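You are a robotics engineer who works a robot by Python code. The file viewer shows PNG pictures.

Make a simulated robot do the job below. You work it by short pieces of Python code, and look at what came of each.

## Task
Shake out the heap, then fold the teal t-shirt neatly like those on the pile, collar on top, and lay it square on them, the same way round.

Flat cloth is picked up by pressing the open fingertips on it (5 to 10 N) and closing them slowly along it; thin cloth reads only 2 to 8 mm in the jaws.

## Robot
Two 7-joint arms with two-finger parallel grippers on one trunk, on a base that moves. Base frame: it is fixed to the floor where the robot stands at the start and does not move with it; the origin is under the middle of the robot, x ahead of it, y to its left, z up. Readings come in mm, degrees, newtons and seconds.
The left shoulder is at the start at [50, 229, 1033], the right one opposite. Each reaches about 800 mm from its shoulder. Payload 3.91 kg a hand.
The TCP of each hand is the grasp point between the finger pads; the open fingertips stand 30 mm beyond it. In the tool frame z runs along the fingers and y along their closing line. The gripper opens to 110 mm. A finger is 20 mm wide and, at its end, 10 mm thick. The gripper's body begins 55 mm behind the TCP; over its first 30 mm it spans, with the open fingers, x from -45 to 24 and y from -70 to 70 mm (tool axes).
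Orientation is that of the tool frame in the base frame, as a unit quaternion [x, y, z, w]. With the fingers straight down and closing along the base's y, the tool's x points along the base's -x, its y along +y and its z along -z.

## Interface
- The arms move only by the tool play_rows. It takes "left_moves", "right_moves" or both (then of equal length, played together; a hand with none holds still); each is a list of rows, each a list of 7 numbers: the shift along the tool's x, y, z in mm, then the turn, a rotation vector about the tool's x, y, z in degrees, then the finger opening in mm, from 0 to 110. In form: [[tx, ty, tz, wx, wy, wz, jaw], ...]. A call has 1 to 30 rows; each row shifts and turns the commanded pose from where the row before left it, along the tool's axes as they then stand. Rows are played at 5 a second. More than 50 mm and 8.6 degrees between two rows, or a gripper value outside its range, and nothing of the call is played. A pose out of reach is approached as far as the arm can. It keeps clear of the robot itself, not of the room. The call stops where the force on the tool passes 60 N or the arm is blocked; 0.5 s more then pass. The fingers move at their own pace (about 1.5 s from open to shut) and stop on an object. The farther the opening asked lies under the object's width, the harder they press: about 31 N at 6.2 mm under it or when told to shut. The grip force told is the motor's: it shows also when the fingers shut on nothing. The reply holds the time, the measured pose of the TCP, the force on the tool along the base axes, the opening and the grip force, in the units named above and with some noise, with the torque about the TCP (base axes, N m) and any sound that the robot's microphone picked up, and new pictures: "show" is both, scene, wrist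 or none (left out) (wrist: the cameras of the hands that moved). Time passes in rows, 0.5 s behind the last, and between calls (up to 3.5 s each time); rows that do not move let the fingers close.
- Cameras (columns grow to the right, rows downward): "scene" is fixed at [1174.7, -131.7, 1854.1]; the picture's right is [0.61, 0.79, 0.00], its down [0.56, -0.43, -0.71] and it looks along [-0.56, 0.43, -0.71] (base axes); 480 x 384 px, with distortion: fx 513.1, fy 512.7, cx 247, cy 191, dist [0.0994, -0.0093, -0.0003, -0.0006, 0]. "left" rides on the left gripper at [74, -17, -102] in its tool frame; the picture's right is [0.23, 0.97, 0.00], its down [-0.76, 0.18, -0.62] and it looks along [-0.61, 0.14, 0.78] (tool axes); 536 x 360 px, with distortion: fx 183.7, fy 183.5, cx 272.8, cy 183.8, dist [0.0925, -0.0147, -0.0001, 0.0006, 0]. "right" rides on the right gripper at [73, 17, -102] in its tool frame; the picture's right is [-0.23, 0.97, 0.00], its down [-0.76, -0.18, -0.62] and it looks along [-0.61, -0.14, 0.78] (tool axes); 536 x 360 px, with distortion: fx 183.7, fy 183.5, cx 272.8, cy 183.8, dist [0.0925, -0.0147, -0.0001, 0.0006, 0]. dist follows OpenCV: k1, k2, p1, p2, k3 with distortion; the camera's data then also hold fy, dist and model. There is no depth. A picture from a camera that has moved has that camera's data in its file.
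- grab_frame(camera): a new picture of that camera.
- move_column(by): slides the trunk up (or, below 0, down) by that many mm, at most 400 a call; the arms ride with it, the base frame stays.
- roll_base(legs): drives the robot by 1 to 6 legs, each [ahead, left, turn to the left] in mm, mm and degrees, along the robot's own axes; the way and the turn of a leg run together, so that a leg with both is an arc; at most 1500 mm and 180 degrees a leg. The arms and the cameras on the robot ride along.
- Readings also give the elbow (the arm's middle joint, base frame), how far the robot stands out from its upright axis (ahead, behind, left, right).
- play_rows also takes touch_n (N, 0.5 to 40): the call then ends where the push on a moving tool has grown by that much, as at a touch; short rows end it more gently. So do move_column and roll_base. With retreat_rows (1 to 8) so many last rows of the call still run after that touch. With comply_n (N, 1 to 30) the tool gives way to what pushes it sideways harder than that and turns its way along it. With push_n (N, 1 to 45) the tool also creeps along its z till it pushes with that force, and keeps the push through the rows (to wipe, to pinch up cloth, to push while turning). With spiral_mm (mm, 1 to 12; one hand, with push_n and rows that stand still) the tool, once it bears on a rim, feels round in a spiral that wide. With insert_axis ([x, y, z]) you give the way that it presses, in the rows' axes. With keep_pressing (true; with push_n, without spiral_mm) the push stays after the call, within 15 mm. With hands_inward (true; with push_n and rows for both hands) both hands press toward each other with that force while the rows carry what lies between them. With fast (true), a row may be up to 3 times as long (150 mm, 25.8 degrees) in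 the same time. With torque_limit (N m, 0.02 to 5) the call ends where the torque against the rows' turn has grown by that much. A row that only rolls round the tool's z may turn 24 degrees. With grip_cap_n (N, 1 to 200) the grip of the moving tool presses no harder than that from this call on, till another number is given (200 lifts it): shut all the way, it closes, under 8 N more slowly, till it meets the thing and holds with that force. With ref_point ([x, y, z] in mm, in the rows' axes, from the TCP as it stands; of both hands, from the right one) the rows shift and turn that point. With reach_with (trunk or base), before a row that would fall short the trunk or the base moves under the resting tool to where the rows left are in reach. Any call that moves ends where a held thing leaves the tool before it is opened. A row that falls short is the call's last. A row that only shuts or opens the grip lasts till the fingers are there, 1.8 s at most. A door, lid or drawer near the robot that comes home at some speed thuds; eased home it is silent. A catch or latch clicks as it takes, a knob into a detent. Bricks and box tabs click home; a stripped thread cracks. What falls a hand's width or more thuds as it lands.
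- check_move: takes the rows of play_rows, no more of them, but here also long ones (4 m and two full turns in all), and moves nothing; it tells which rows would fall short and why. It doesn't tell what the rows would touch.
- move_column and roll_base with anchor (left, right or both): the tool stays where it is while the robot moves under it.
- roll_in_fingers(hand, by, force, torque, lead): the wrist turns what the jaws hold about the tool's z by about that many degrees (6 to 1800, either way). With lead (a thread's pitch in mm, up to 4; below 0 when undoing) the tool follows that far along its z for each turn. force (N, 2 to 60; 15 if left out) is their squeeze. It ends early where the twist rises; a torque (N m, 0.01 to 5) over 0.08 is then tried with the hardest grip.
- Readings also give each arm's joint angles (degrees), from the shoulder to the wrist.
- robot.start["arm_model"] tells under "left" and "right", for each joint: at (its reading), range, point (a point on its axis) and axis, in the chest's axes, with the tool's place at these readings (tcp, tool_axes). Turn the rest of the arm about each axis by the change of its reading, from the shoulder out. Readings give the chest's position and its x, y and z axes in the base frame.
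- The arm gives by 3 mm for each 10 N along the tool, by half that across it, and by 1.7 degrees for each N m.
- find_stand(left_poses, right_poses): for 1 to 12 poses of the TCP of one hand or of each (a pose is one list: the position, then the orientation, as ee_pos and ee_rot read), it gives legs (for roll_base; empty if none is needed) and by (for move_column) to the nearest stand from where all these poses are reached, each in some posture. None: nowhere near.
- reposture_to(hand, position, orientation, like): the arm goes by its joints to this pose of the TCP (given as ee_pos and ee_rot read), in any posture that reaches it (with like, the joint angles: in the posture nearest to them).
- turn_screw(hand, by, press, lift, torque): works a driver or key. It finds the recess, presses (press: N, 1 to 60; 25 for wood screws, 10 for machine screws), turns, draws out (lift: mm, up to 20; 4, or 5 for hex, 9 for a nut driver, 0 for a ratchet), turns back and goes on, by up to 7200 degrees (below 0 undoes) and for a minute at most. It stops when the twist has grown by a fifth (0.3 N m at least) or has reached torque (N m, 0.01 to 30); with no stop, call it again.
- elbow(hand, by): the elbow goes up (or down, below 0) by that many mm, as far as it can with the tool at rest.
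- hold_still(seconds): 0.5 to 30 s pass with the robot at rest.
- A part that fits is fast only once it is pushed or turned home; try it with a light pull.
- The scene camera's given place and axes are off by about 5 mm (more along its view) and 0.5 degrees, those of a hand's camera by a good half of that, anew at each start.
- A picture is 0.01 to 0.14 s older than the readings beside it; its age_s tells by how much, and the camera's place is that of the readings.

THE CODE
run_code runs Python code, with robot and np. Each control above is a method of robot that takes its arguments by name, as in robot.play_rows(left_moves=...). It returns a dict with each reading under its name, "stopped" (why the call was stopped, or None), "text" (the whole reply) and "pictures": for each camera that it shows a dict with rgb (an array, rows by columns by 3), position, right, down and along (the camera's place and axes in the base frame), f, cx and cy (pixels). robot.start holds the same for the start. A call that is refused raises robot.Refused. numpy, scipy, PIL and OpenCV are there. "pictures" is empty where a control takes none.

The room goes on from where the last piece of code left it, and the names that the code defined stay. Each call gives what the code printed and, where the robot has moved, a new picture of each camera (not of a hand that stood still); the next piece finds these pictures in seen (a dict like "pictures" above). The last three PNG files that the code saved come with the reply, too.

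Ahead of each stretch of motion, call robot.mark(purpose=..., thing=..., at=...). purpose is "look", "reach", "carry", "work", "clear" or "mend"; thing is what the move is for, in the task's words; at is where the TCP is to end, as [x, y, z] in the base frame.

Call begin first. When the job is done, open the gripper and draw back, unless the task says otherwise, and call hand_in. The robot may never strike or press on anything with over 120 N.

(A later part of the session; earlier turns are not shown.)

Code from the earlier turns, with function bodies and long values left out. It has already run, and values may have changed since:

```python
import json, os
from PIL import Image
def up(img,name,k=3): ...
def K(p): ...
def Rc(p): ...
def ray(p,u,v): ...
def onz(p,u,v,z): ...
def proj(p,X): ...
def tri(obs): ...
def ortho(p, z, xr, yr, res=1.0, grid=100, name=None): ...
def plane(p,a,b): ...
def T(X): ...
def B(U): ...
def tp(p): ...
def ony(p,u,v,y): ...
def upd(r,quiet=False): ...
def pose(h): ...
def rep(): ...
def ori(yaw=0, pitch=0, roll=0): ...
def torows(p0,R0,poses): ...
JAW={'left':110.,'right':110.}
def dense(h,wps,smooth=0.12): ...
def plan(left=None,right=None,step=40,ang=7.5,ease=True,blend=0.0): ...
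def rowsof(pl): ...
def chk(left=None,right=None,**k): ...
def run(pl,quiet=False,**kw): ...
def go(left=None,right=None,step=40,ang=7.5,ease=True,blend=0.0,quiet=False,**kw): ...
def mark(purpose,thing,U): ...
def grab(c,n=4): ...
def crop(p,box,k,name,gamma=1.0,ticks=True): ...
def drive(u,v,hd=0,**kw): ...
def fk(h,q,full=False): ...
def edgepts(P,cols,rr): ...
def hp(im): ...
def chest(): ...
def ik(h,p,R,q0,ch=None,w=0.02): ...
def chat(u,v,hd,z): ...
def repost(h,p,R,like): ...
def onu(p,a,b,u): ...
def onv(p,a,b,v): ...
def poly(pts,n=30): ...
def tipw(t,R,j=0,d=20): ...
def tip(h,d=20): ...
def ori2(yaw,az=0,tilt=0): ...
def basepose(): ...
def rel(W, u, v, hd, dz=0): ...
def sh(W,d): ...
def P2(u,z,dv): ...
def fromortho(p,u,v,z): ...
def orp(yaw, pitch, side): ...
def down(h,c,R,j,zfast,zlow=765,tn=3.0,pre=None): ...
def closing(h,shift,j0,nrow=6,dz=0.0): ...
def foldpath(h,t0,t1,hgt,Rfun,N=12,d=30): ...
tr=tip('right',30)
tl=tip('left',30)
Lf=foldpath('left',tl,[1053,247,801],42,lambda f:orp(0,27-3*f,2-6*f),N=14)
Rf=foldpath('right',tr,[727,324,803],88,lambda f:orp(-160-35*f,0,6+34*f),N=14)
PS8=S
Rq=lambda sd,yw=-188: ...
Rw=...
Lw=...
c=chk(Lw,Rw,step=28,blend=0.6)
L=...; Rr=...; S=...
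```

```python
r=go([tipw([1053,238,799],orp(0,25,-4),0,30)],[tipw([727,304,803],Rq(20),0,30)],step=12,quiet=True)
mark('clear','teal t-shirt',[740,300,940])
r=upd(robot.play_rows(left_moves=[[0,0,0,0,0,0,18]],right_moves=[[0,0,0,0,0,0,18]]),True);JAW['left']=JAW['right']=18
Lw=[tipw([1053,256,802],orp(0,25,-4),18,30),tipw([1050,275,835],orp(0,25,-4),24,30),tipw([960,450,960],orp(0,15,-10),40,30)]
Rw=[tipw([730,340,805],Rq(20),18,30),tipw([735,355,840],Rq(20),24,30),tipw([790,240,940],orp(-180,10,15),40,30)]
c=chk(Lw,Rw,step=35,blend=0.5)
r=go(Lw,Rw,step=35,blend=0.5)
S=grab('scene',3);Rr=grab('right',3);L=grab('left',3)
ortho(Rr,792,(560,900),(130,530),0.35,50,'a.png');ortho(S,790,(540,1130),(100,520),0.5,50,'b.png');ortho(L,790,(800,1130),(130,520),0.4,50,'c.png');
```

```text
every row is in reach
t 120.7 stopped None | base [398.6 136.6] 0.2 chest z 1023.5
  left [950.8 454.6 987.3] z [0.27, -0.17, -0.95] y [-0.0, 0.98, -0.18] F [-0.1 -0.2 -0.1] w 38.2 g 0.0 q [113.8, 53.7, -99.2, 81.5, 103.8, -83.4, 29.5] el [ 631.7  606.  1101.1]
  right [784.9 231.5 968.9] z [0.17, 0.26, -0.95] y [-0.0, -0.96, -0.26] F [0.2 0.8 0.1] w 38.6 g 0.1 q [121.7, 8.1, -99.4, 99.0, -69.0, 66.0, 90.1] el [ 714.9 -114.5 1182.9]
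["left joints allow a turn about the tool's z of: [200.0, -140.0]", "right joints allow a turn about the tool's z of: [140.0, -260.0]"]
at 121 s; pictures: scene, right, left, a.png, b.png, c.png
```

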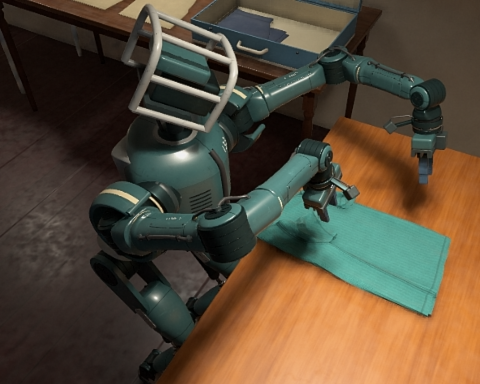

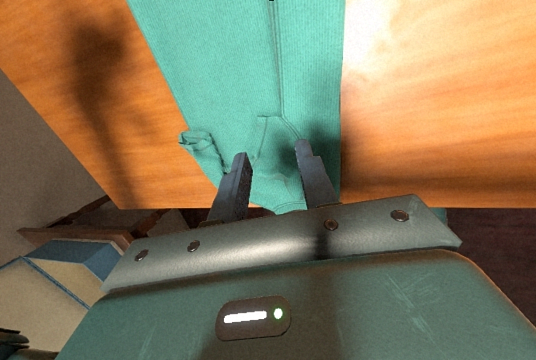

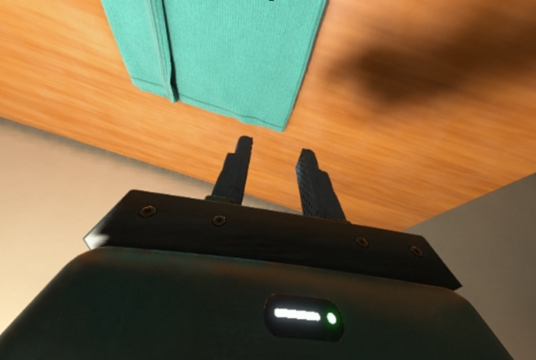

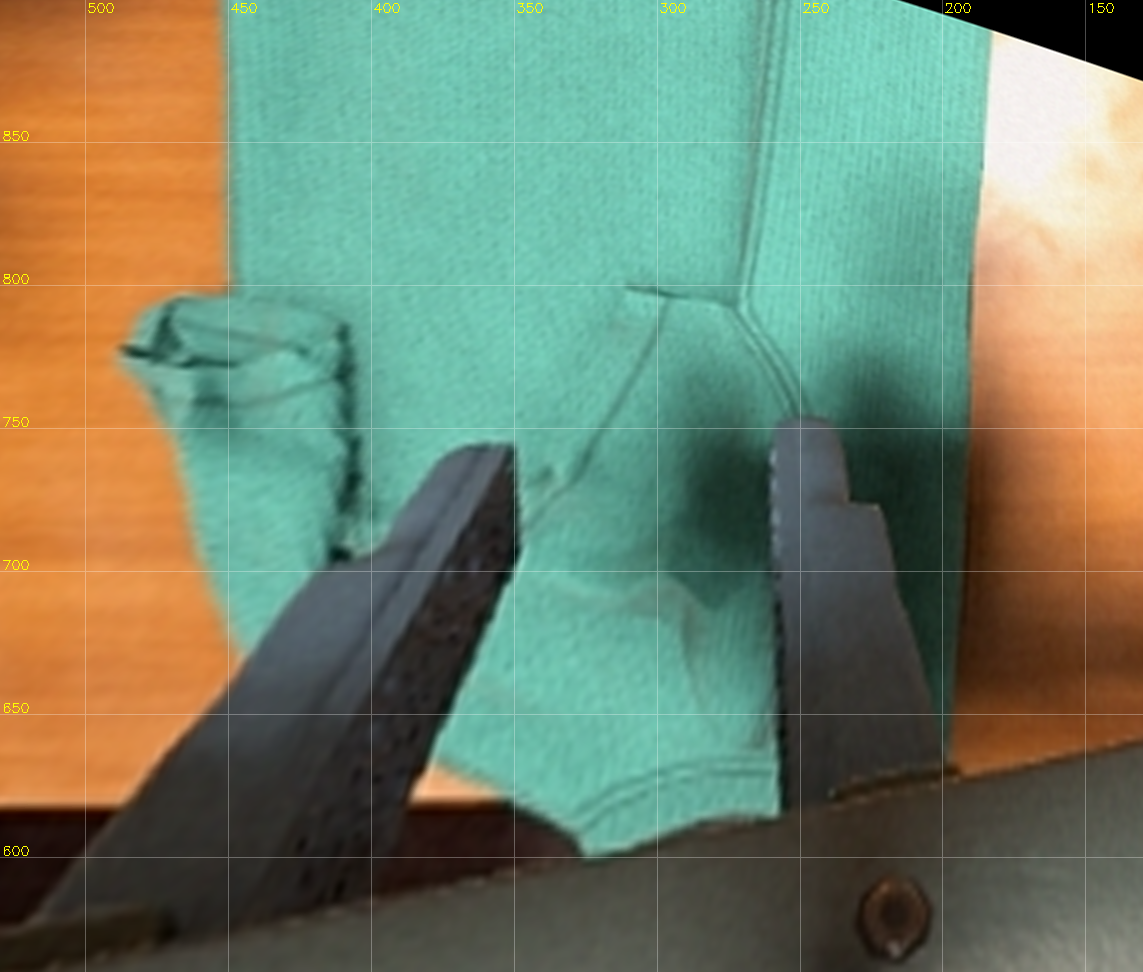

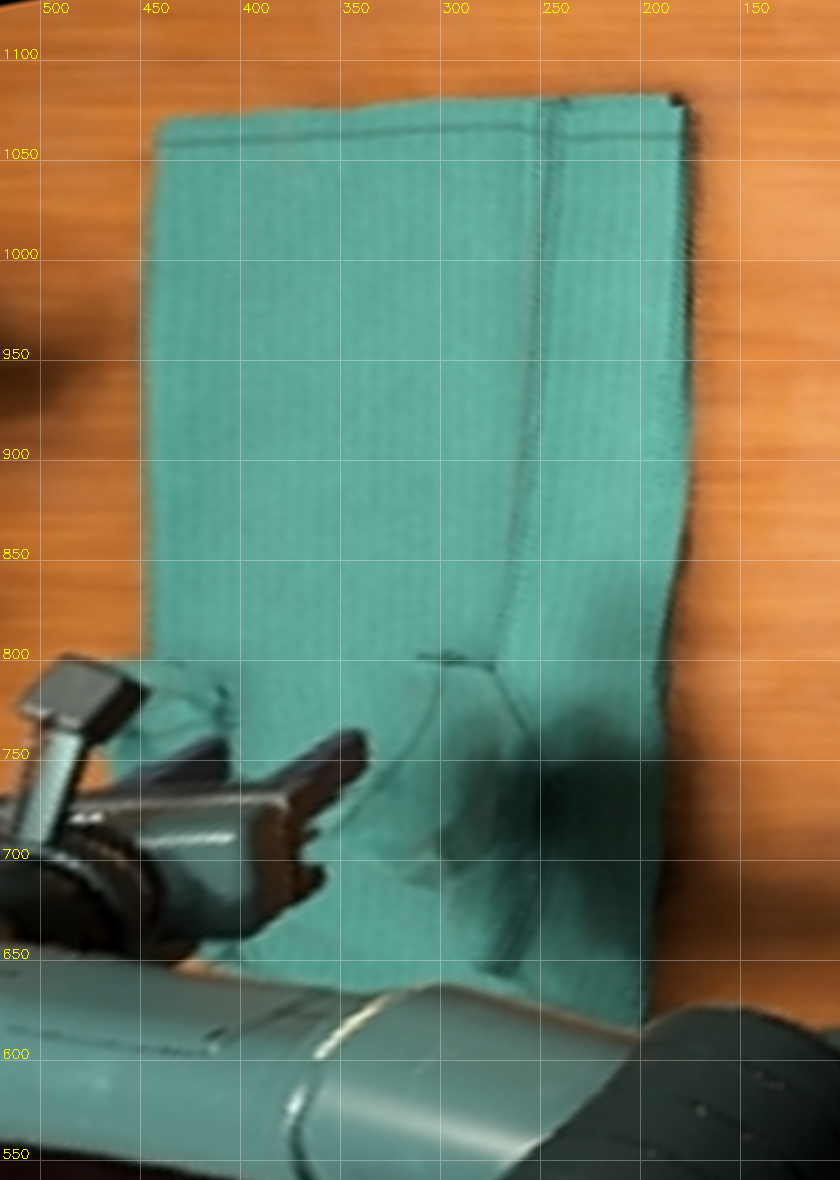

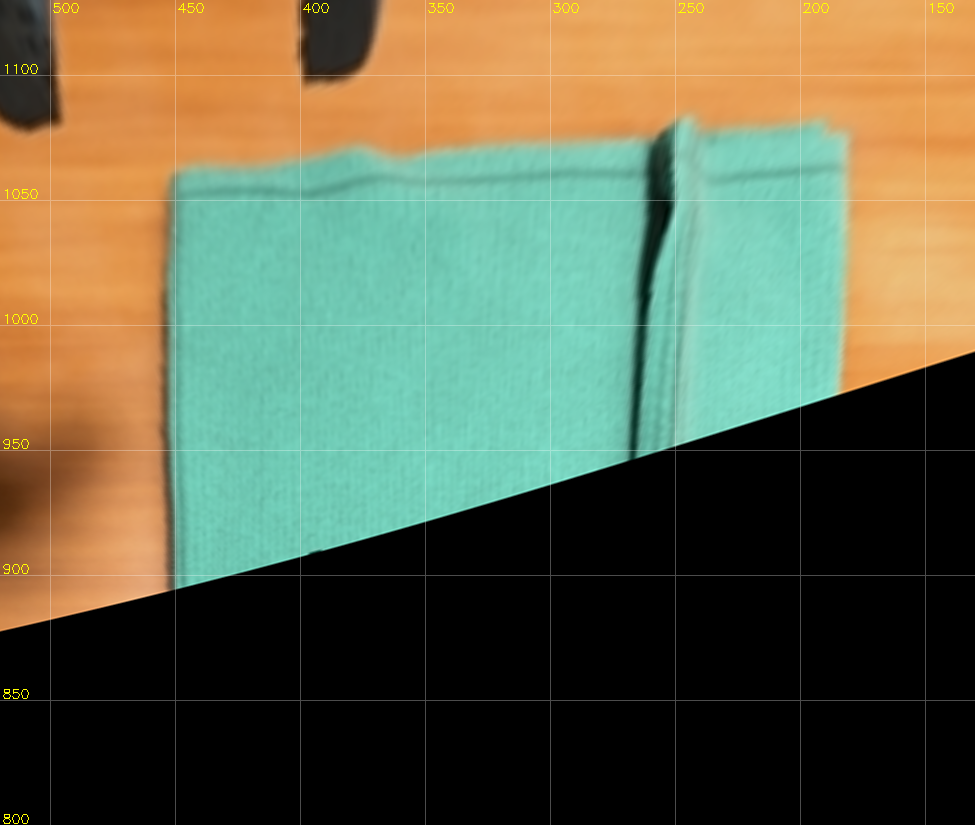

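```python
PS9=S;PR9=Rr;PL9=L
print('sleeve tip',tri([(PR9,*proj(PR9,[785,411,792])[0]),(PS8,*proj(PS8,[787,412,790])[0])]))
Lw=[tipw([900,620,950],orp(0,15,-8),40,30),tipw([775,425,875],orp(0,18,0),40,30)]
Rw=[tipw([930,440,930],orp(-180,20,5),40,30),tipw([1040,445,860],orp(-180,28,-5),36,30)]
mark('reach','teal t-shirt left sleeve',Lw[-1][0])
r=drive(398,400)
c=chk(Lw,Rw,blend=1)
```

```text
sleeve tip (array([784.5, 418.1, 783.4]), [1.1, 1.1])
t 123.7 stopped None | base [395.8 402.2] 0.7 chest z 1023.3
  left [947.3 722.  987.6] z [0.27, -0.17, -0.95] y [-0.01, 0.98, -0.18] F [-0.2 -0.  -0.1] w 38.2 g 0.0 q [113.7, 53.5, -99.2, 81.1, 104.0, -83.7, 29.0] el [ 627.9  871.4 1101. ]
  right [783.4 497.6 968.5] z [0.17, 0.26, -0.95] y [0.0, -0.97, -0.26] F [-0.   0.2 -0.1] w 38.6 g 0.0 q [121.7, 8.1, -99.5, 98.9, -69.0, 66.0, 90.0] el [ 714.9  152.5 1183. ]
every row is in reach
at 124 s; pictures: scene, right, left
```

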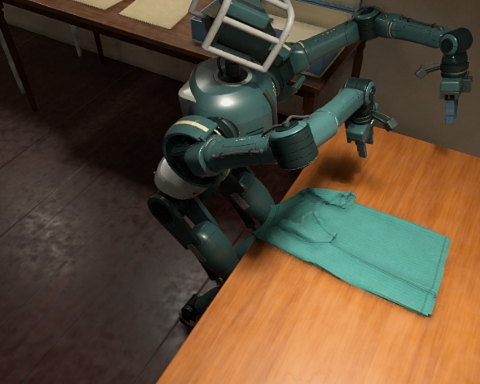

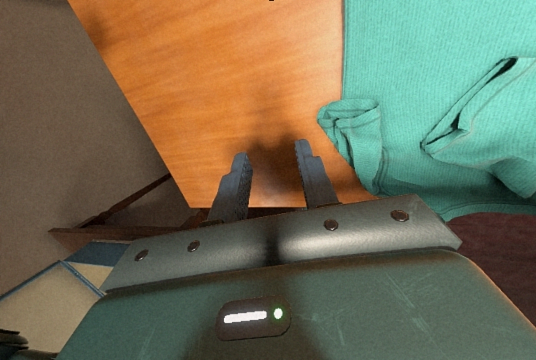

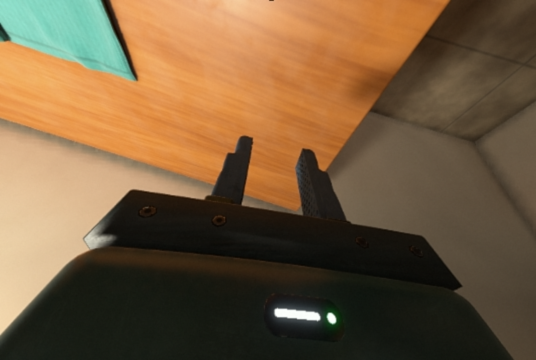

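```python
S=grab('scene',3);Rr=grab('right',3)
ortho(S,790,(540,1130),(100,520),0.5,50,'b.png');ortho(Rr,795,(560,900),(180,540),0.33,50,'a.png');crop(Rr,(300,40,536,230),6,'c.png',1.3)
PS10=S;PR10=Rr
```

```text
at 124 s; pictures: b.png, a.png, c.png
```

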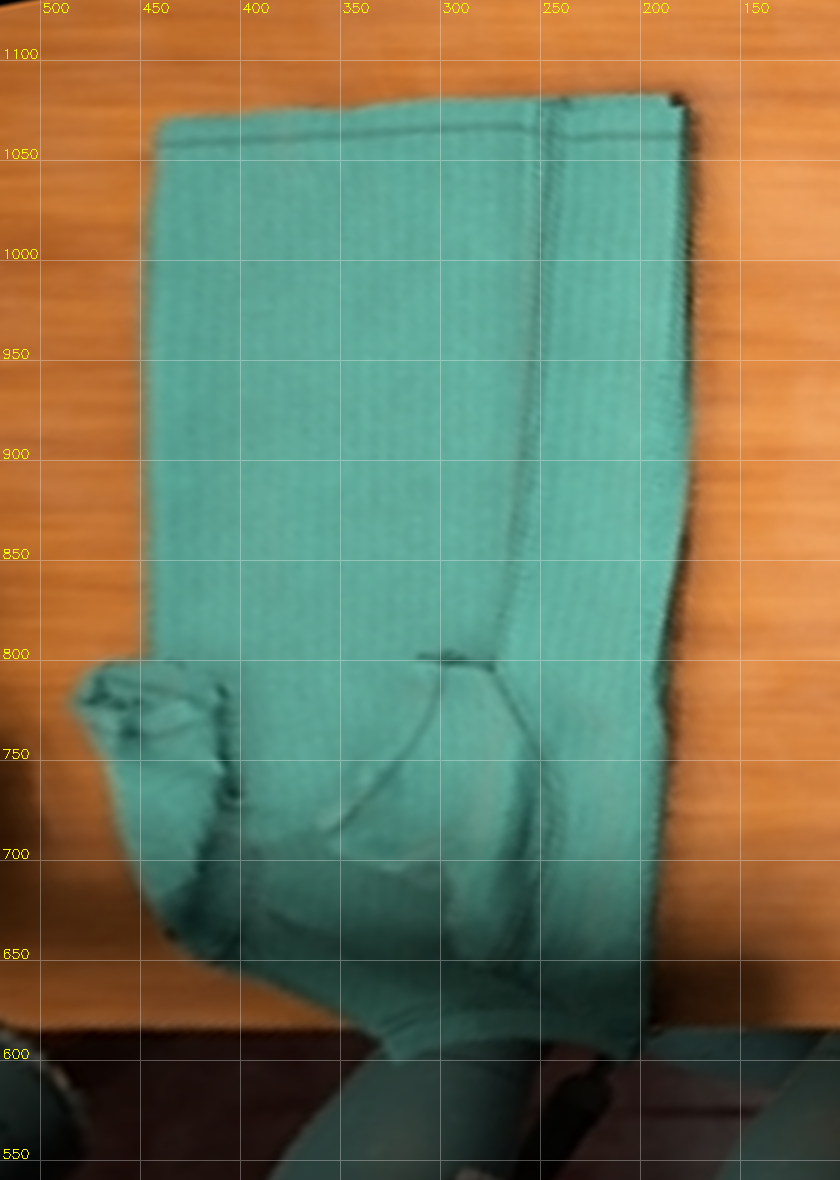

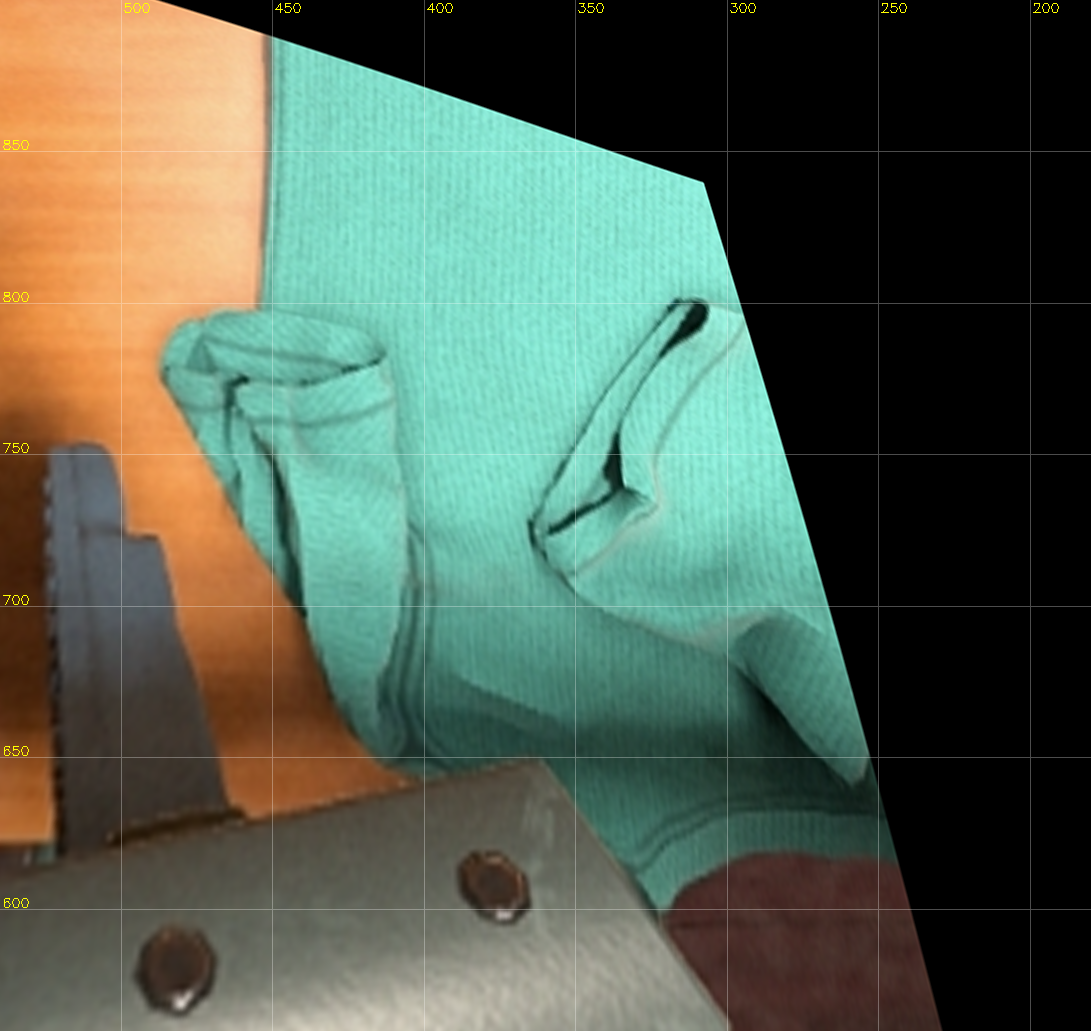

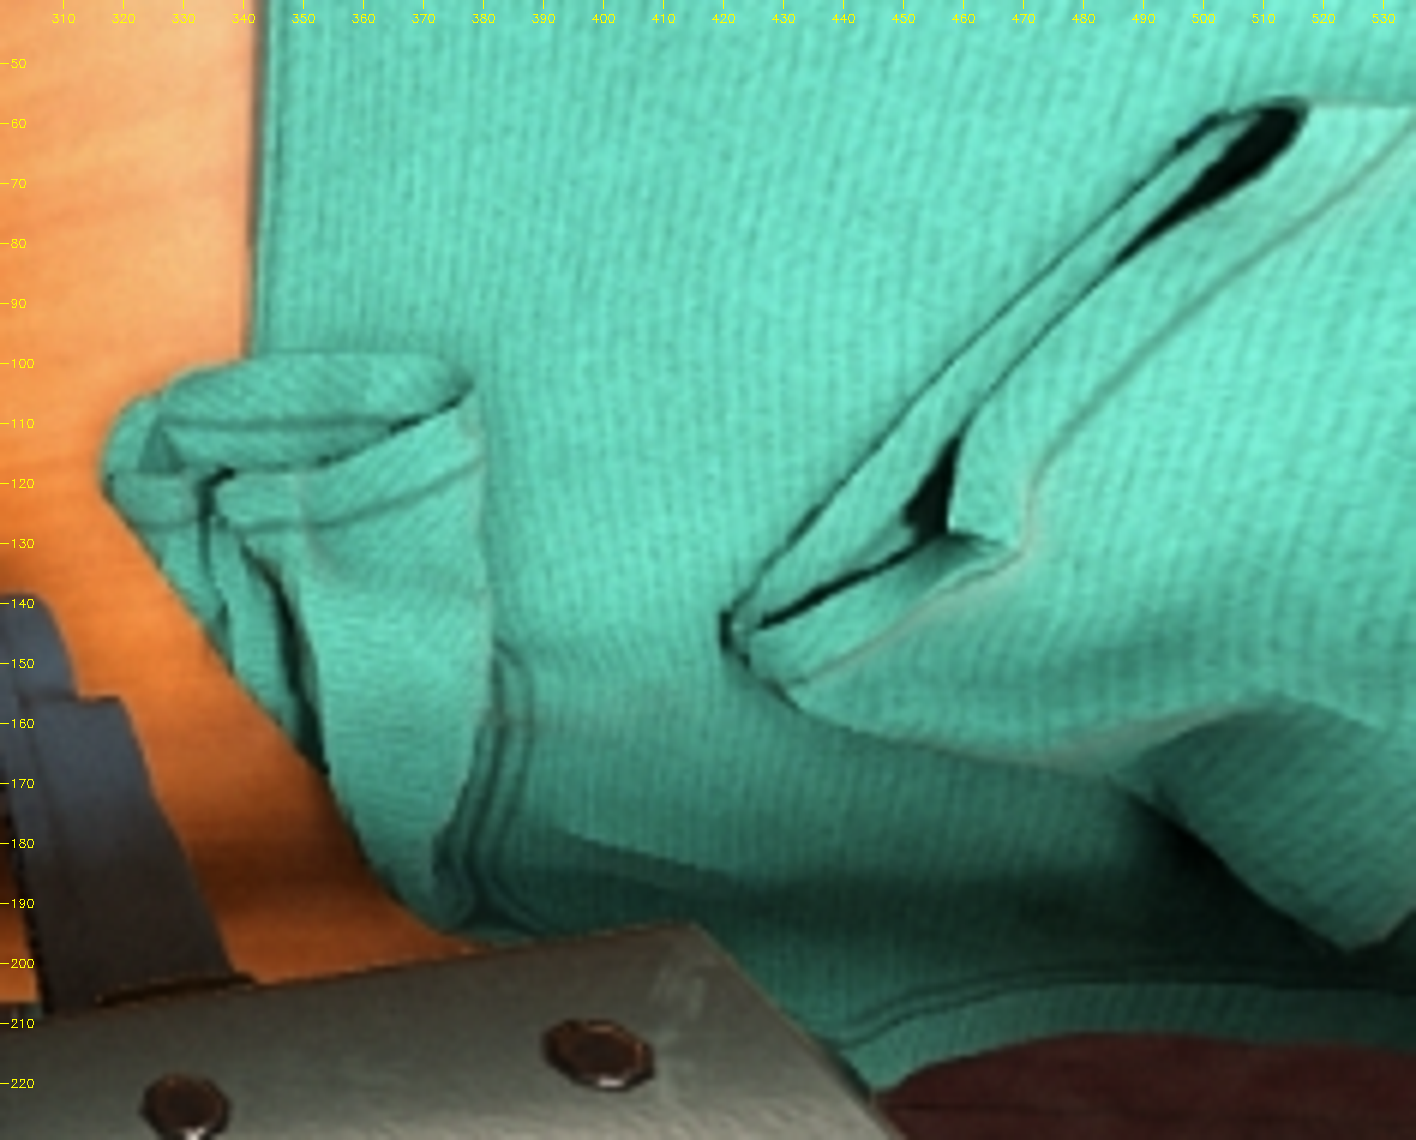

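```python
Rl=orp(0,16,8);Rh=orp(-180,27,-6)
Lw=[tipw([900,620,950],orp(0,15,-4),40,30),tipw([770,417,850],Rl,36,30)]
Rw=[tipw([930,440,930],orp(-180,20,5),40,30),tipw([1044,443,850],Rh,36,30)]
c=chk(Lw+[tipw([770,417,785],Rl,36,30)],Rw+[tipw([1044,443,780],Rh,36,30)],blend=1)
if 'every row' in c['text']:
    r=go(Lw,Rw,blend=1)
    L=grab('left',2);Rr=grab('right',2)
    ortho(L,797,(700,860),(340,520),0.25,20,'a.png');ortho(Rr,785,(940,1120),(340,520),0.25,20,'b.png')
```

```text
every row is in reach
t 126.5 stopped None | base [395.8 402.5] 0.7 chest z 1023.6
  left [761.4 413.2 877.4] z [0.27, 0.14, -0.95] y [0.0, 0.99, 0.14] F [0.1 0.3 0.2] w 35.5 g 0.1 q [113.1, 11.2, -103.6, 114.9, 92.9, -83.6, 99.7] el [ 730.7  676.1 1139.9]
  right [1030.6  446.   876. ] z [0.45, -0.1, -0.89] y [-0.0, -0.99, 0.11] F [0.1 1.  1.6] w 35.5 g 0.1 q [104.1, -9.3, -116.5, 47.5, -86.1, 68.6, 57.1] el [ 744.9  244.2 1089. ]
["left joints allow a turn about the tool's z of: [270.0, -70.0]", "right joints allow a turn about the tool's z of: [110.0, -230.0]"]
at 127 s; pictures: scene, right, left, a.png, b.png
```

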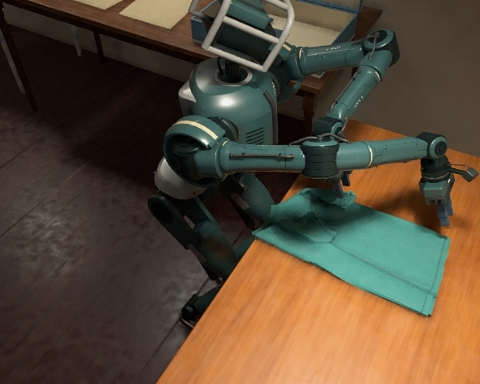

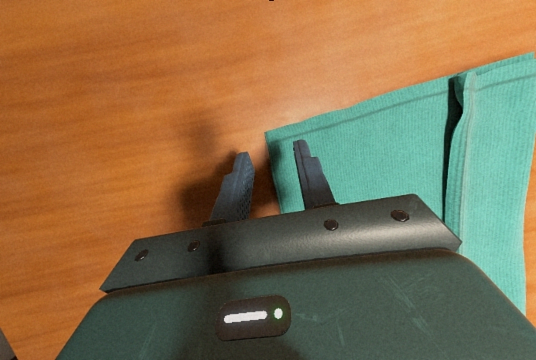

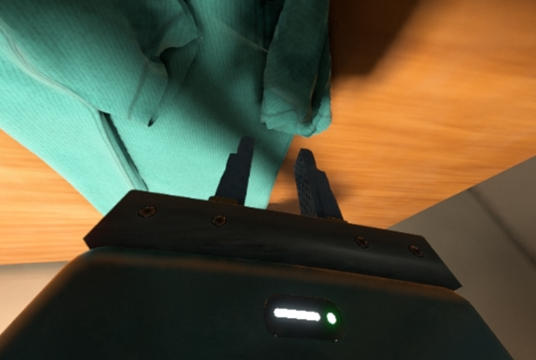

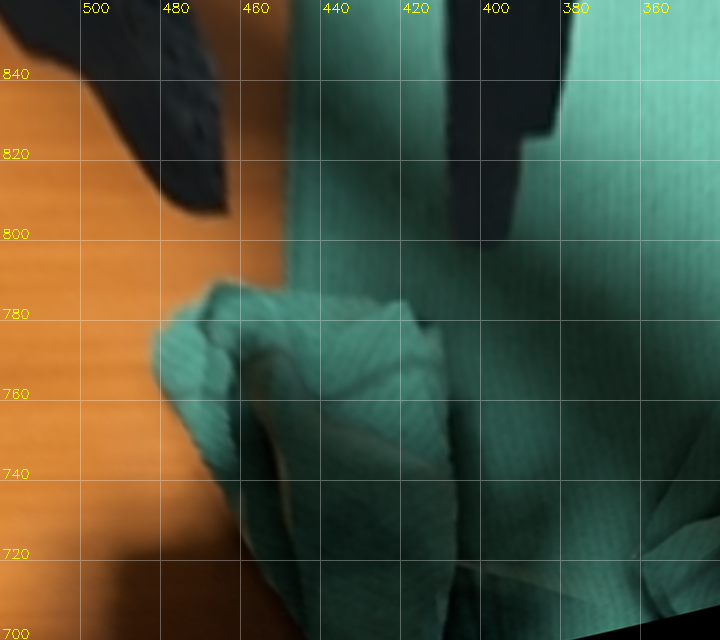

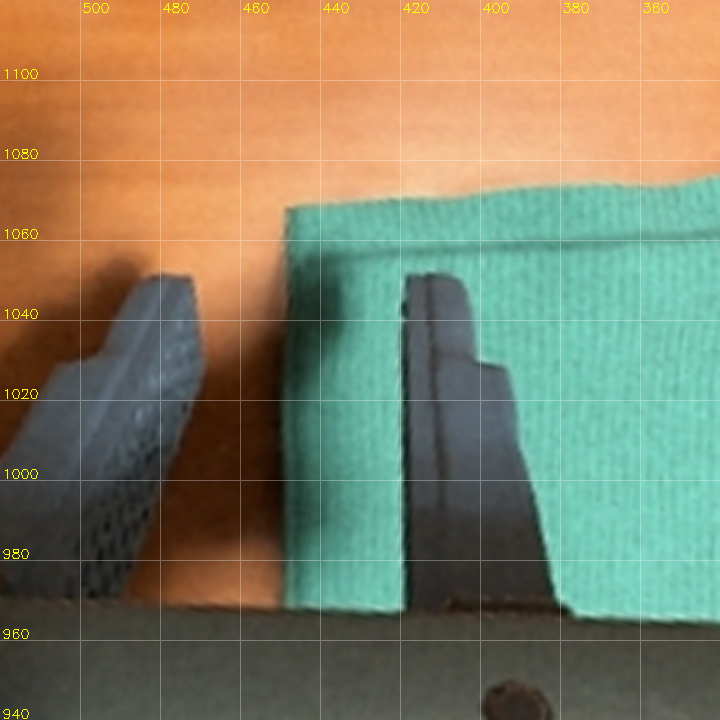

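```python
r=go([tipw([768,413,802],Rl,36,30)],[tipw([1046,442,797],Rh,36,30)],step=25,quiet=True)
for h,c_,R_ in (('left',[768,413],Rl),('right',[1046,442],Rh)):
    r=go(**{h:[tipw([*c_,768],R_,36,30)]},step=2.5,ease=False,touch_n=2.5,quiet=True);print(h,tip(h,30),r['stopped'])
L=grab('left',1);Rr=grab('right',1);crop(L,(180,60,380,220),4,'a1.png',0.6);crop(Rr,(170,60,370,220),4,'a2.png',0.8)
r=run({'left':closing('left',[0,12,0],36,dz=1),'right':closing('right',[0,-12,0],36)})
L=grab('left',1);Rr=grab('right',1);crop(L,(180,60,380,220),4,'b1.png',0.6);crop(Rr,(170,60,370,220),4,'b2.png',0.8)
def tile(names,out,cols=2):
    ims=[np.array(Image.open(n)) for n in names]
    Image.fromarray(np.vstack([np.hstack(ims[i:i+cols]) for i in range(0,len(ims),cols)])).save(out)
    for n in names: os.remove(n)
tile(['a1.png','a2.png','b1.png','b2.png'],'a.png')
```

```text
left [768.6 413.1 790. ] stopped in row 7 (left hand): the force on the tool changed by as much as was asked; the commanded pose now lies on the row's line, as far along as the tool got
right [1046.   442.5  788.6] stopped in row 6 (right hand): the force on the tool changed by as much as was asked; the commanded pose now lies on the row's line, as far along as the tool got
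t 133.5 stopped None | base [395.8 402.5] 0.7 chest z 1023.3
  left [761.1 420.8 819.8] z [0.28, 0.13, -0.95] y [0.0, 0.99, 0.13] F [-0.2 -0.4  0. ] w 2.3 g 31.3 q [107.5, 11.0, -109.6, 116.9, 84.1, -79.0, 103.7] el [ 741.3  675.8 1109. ]
  right [1032.   432.8  814.9] z [0.46, -0.09, -0.88] y [-0.0, -0.99, 0.11] F [-0.2 -0.4  2.2] w 2.3 g 31.4 q [99.0, -7.5, -119.8, 50.2, -90.3, 62.8, 61.1] el [ 751.5  234.7 1060.9]
["left joints allow a turn about the tool's z of: [270.0, -70.0]", "right joints allow a turn about the tool's z of: [110.0, -230.0]"]
at 134 s; pictures: scene, right, left, a.png
```

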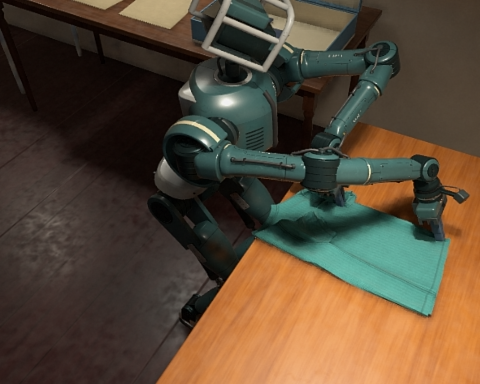

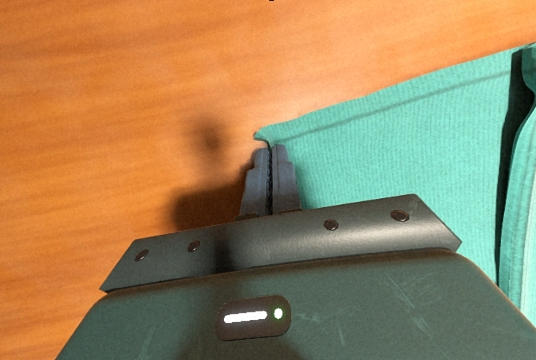

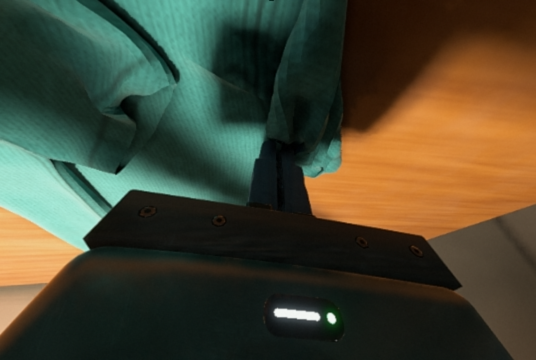

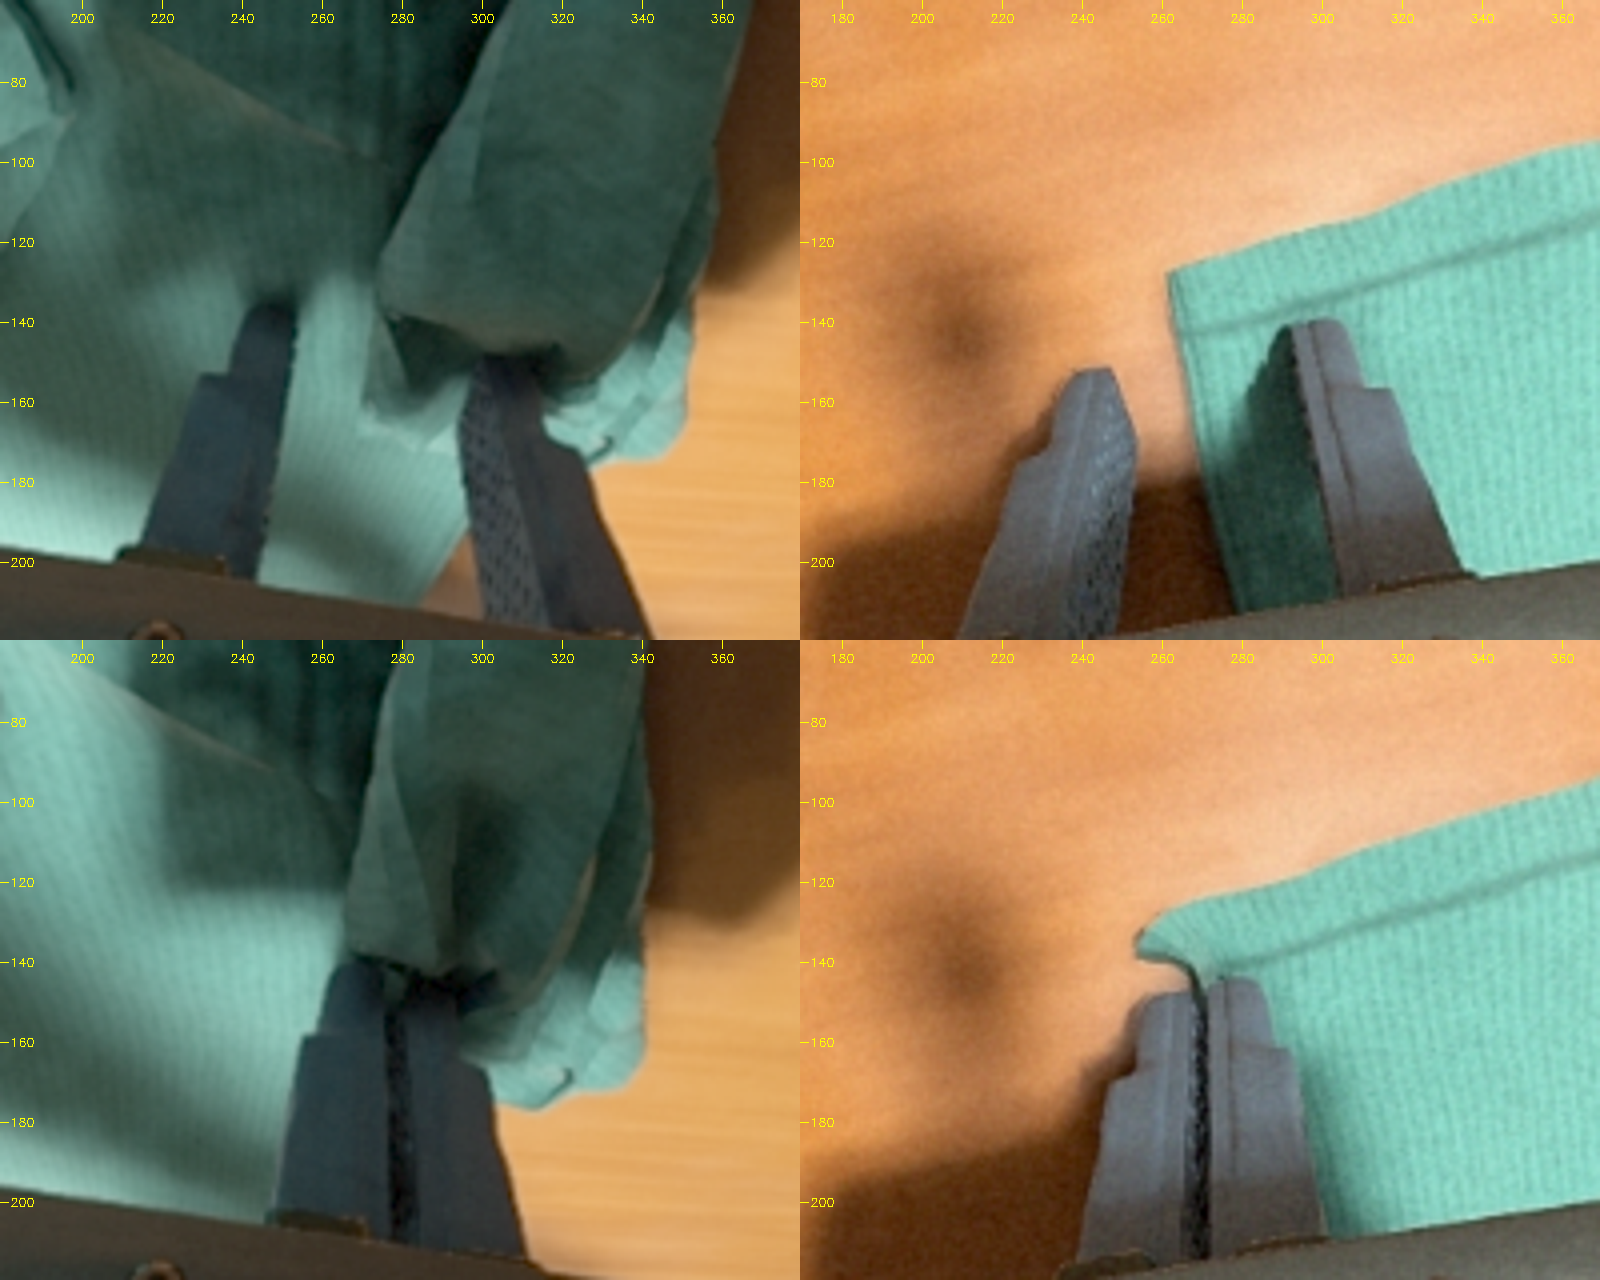

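```python
Lw=[tipw([745,455,840],orp(-5,15,4),0,30),tipw([715,465,878],orp(-12,14,0),0,30),tipw([707,405,912],orp(-22,12,-8),0,30)]
Rw=[tipw([1046,433,800],orp(-180,27,-5),0,30),tipw([1046,420,820],orp(-180,27,-4),0,30),tipw([1046,385,838],orp(-180,26,-2),0,30)]
Lw2=[tipw([706,340,902],orp(-32,10,-15),0,30),tipw([706,275,866],orp(-42,8,-22),0,30),tipw([706,240,815],orp(-48,6,-26),0,30)]
Rw2=[tipw([1046,345,836],orp(-180,25,0),0,30),tipw([1046,318,822],orp(-180,24,2),0,30),tipw([1046,306,802],orp(-180,24,3),0,30)]
c=chk(Lw+Lw2,Rw+Rw2,step=28,blend=0.6)
if 'every row' in c['text']:
    mark('work','fold the teal t-shirt',Lw2[-1][0])
    r=go(Lw,Rw,step=28,blend=0.6)
    S=grab('scene',2);L=grab('left',2)
    crop(S,(245,150,460,325),6,'a.png',1.1);crop(L,(100,0,440,220),4,'b.png',0.7)
```

```text
every row is in reach
t 135.6 stopped None | base [395.8 402.5] 0.7 chest z 1023.3
  left [700.  409.5 941.1] z [0.21, -0.13, -0.97] y [0.37, 0.93, -0.05] F [ 0.4  0.2 -0.4] w 2.3 g 31.0 q [116.7, 21.5, -91.0, 126.7, 101.6, -78.0, 84.0] el [ 709.3  729.3 1155.9]
  right [1033.   386.2  864.5] z [0.44, -0.03, -0.9] y [-0.0, -1.0, 0.04] F [-0.6 -0.4 -0.5] w 2.3 g 30.7 q [105.3, 3.7, -116.3, 61.0, -87.6, 63.1, 59.2] el [ 751.1  174.7 1096.8]
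["left joints allow a turn about the tool's z of: [250.0, -90.0]", "right joints allow a turn about the tool's z of: [110.0, -230.0]"]
at 136 s; pictures: scene, right, left, a.png, b.png
```

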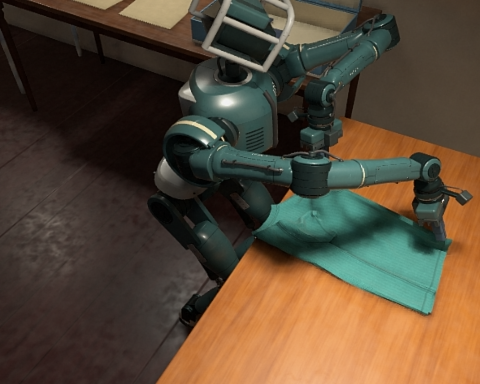

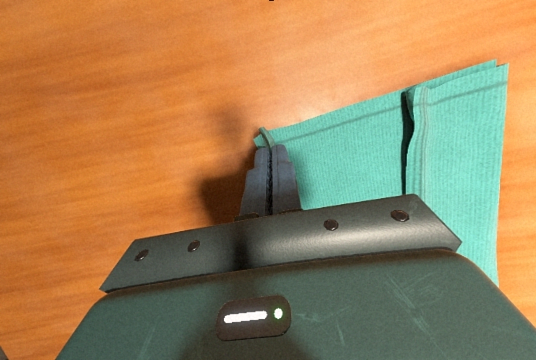

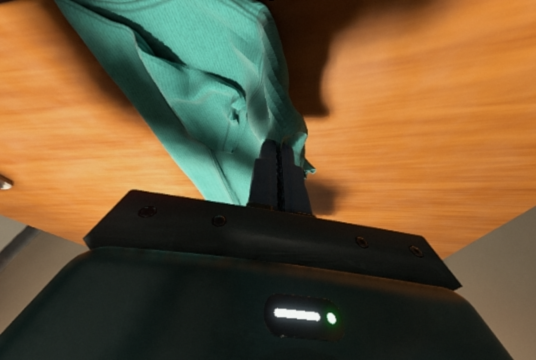

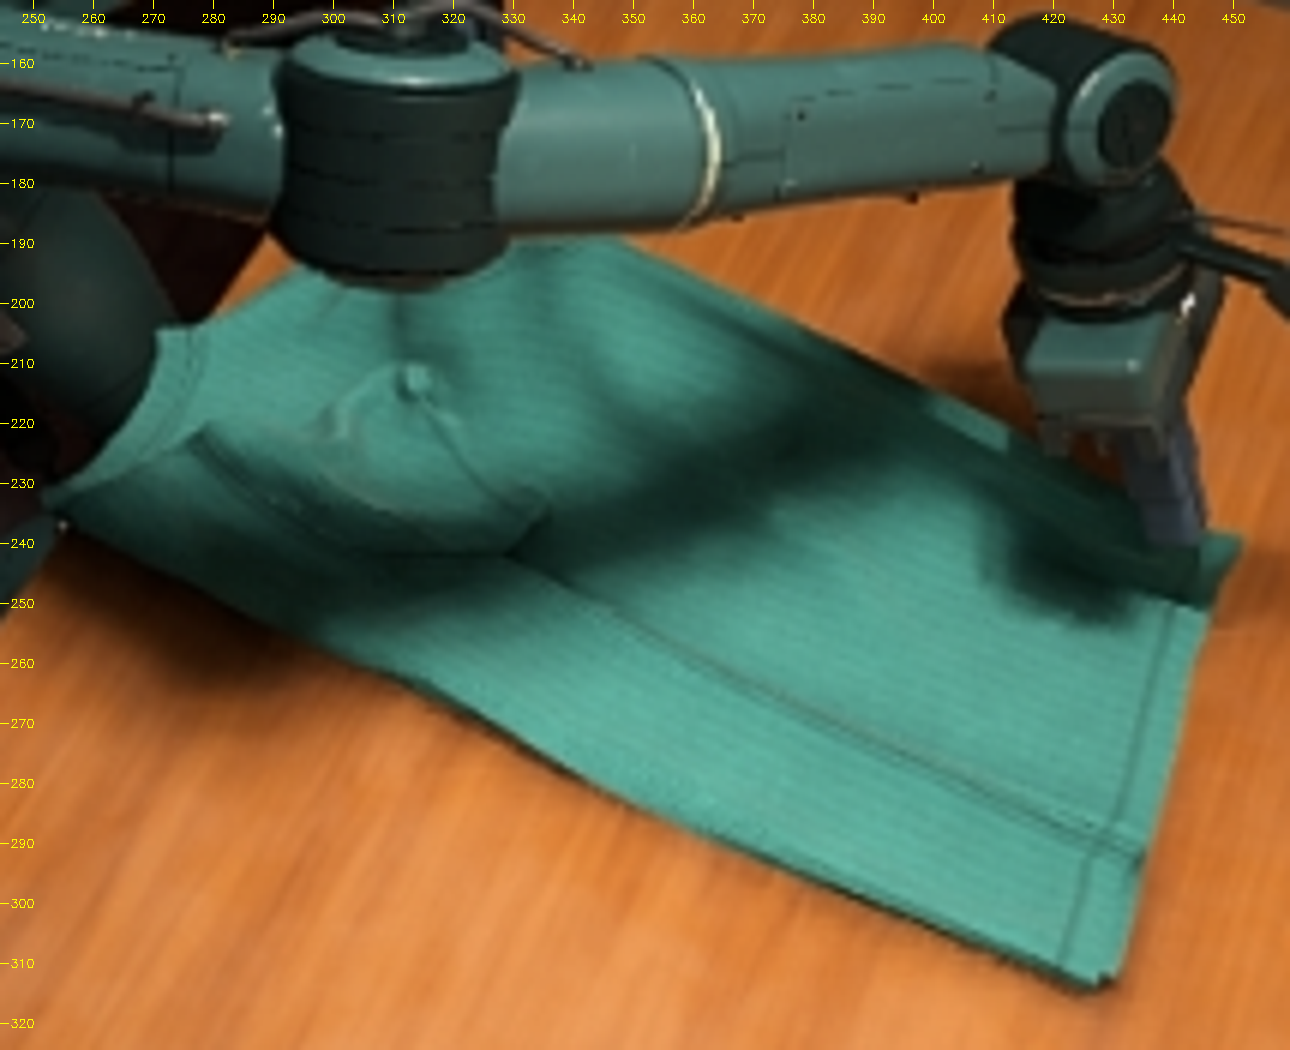

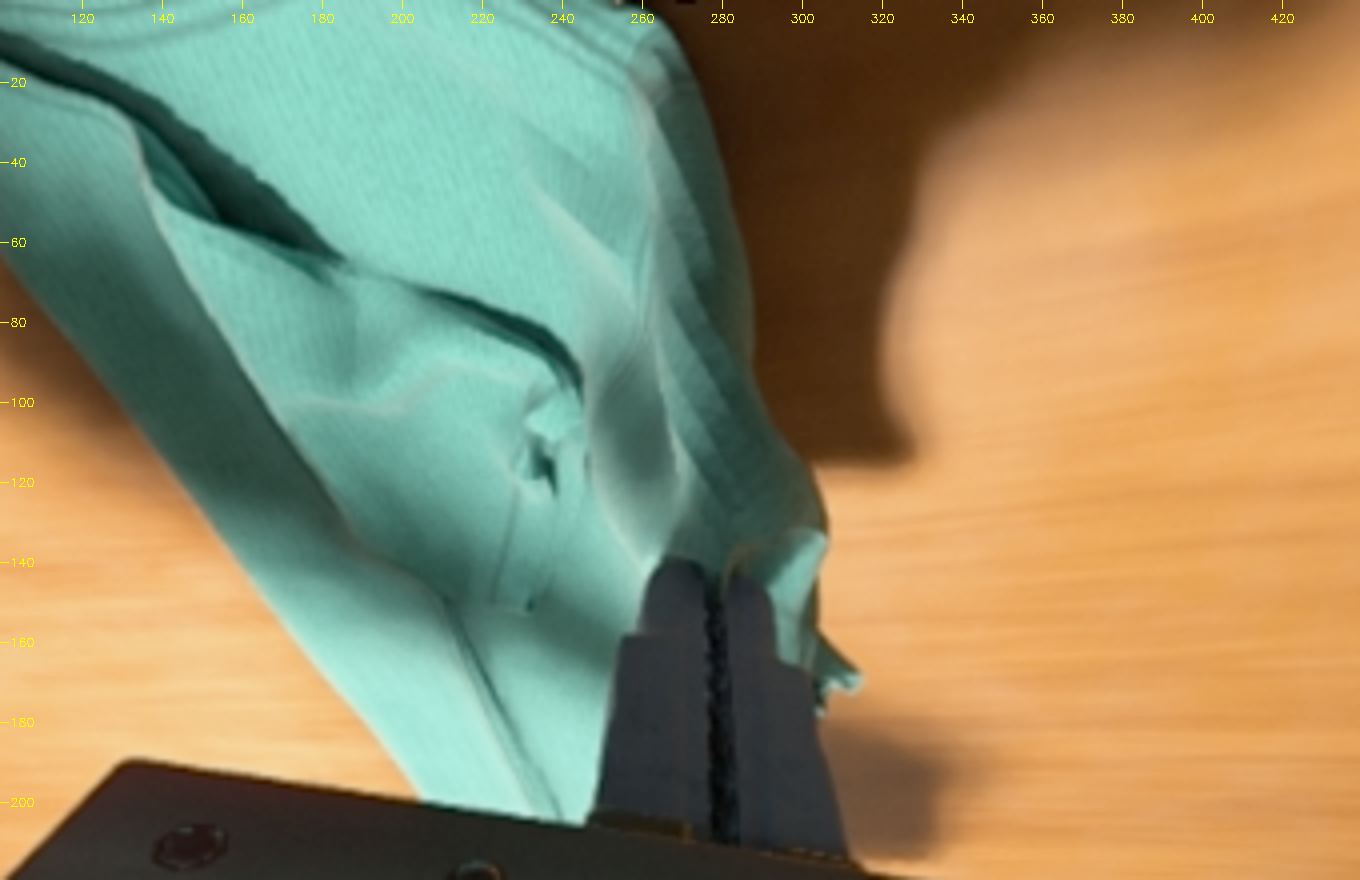

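```python
r=go(Lw2,Rw2,step=25,blend=0.6)
S=grab('scene',3);L=grab('left',2);Rr=grab('right',2)
ortho(S,790,(540,1130),(100,520),0.5,50,'a.png');crop(L,(0,0,536,260),3,'b.png',0.8);ortho(Rr,790,(940,1120),(140,460),0.3,50,'c.png');
```

```text
t 138.3 stopped None | base [395.8 402.5] 0.7 chest z 1023.8
  left [702.7 252.2 841.9] z [0.1, -0.44, -0.89] y [0.74, 0.64, -0.23] F [ 0.7  0.3 -0.3] w 2.3 g 30.8 q [99.3, 1.2, -99.3, 110.6, 79.5, -55.9, 67.4] el [ 752.3  621.6 1071. ]
  right [1034.   303.9  829.9] z [0.41, 0.05, -0.91] y [0.0, -1.0, -0.05] F [-0.3 -0.3 -0.2] w 2.3 g 30.8 q [102.9, 18.2, -116.8, 70.5, -88.9, 55.9, 55.5] el [ 745.    96.5 1081.9]
["left joints allow a turn about the tool's z of: [240.0, -110.0]", "right joints allow a turn about the tool's z of: [120.0, -220.0]"]
at 138 s; pictures: scene, right, left, a.png, b.png, c.png
```

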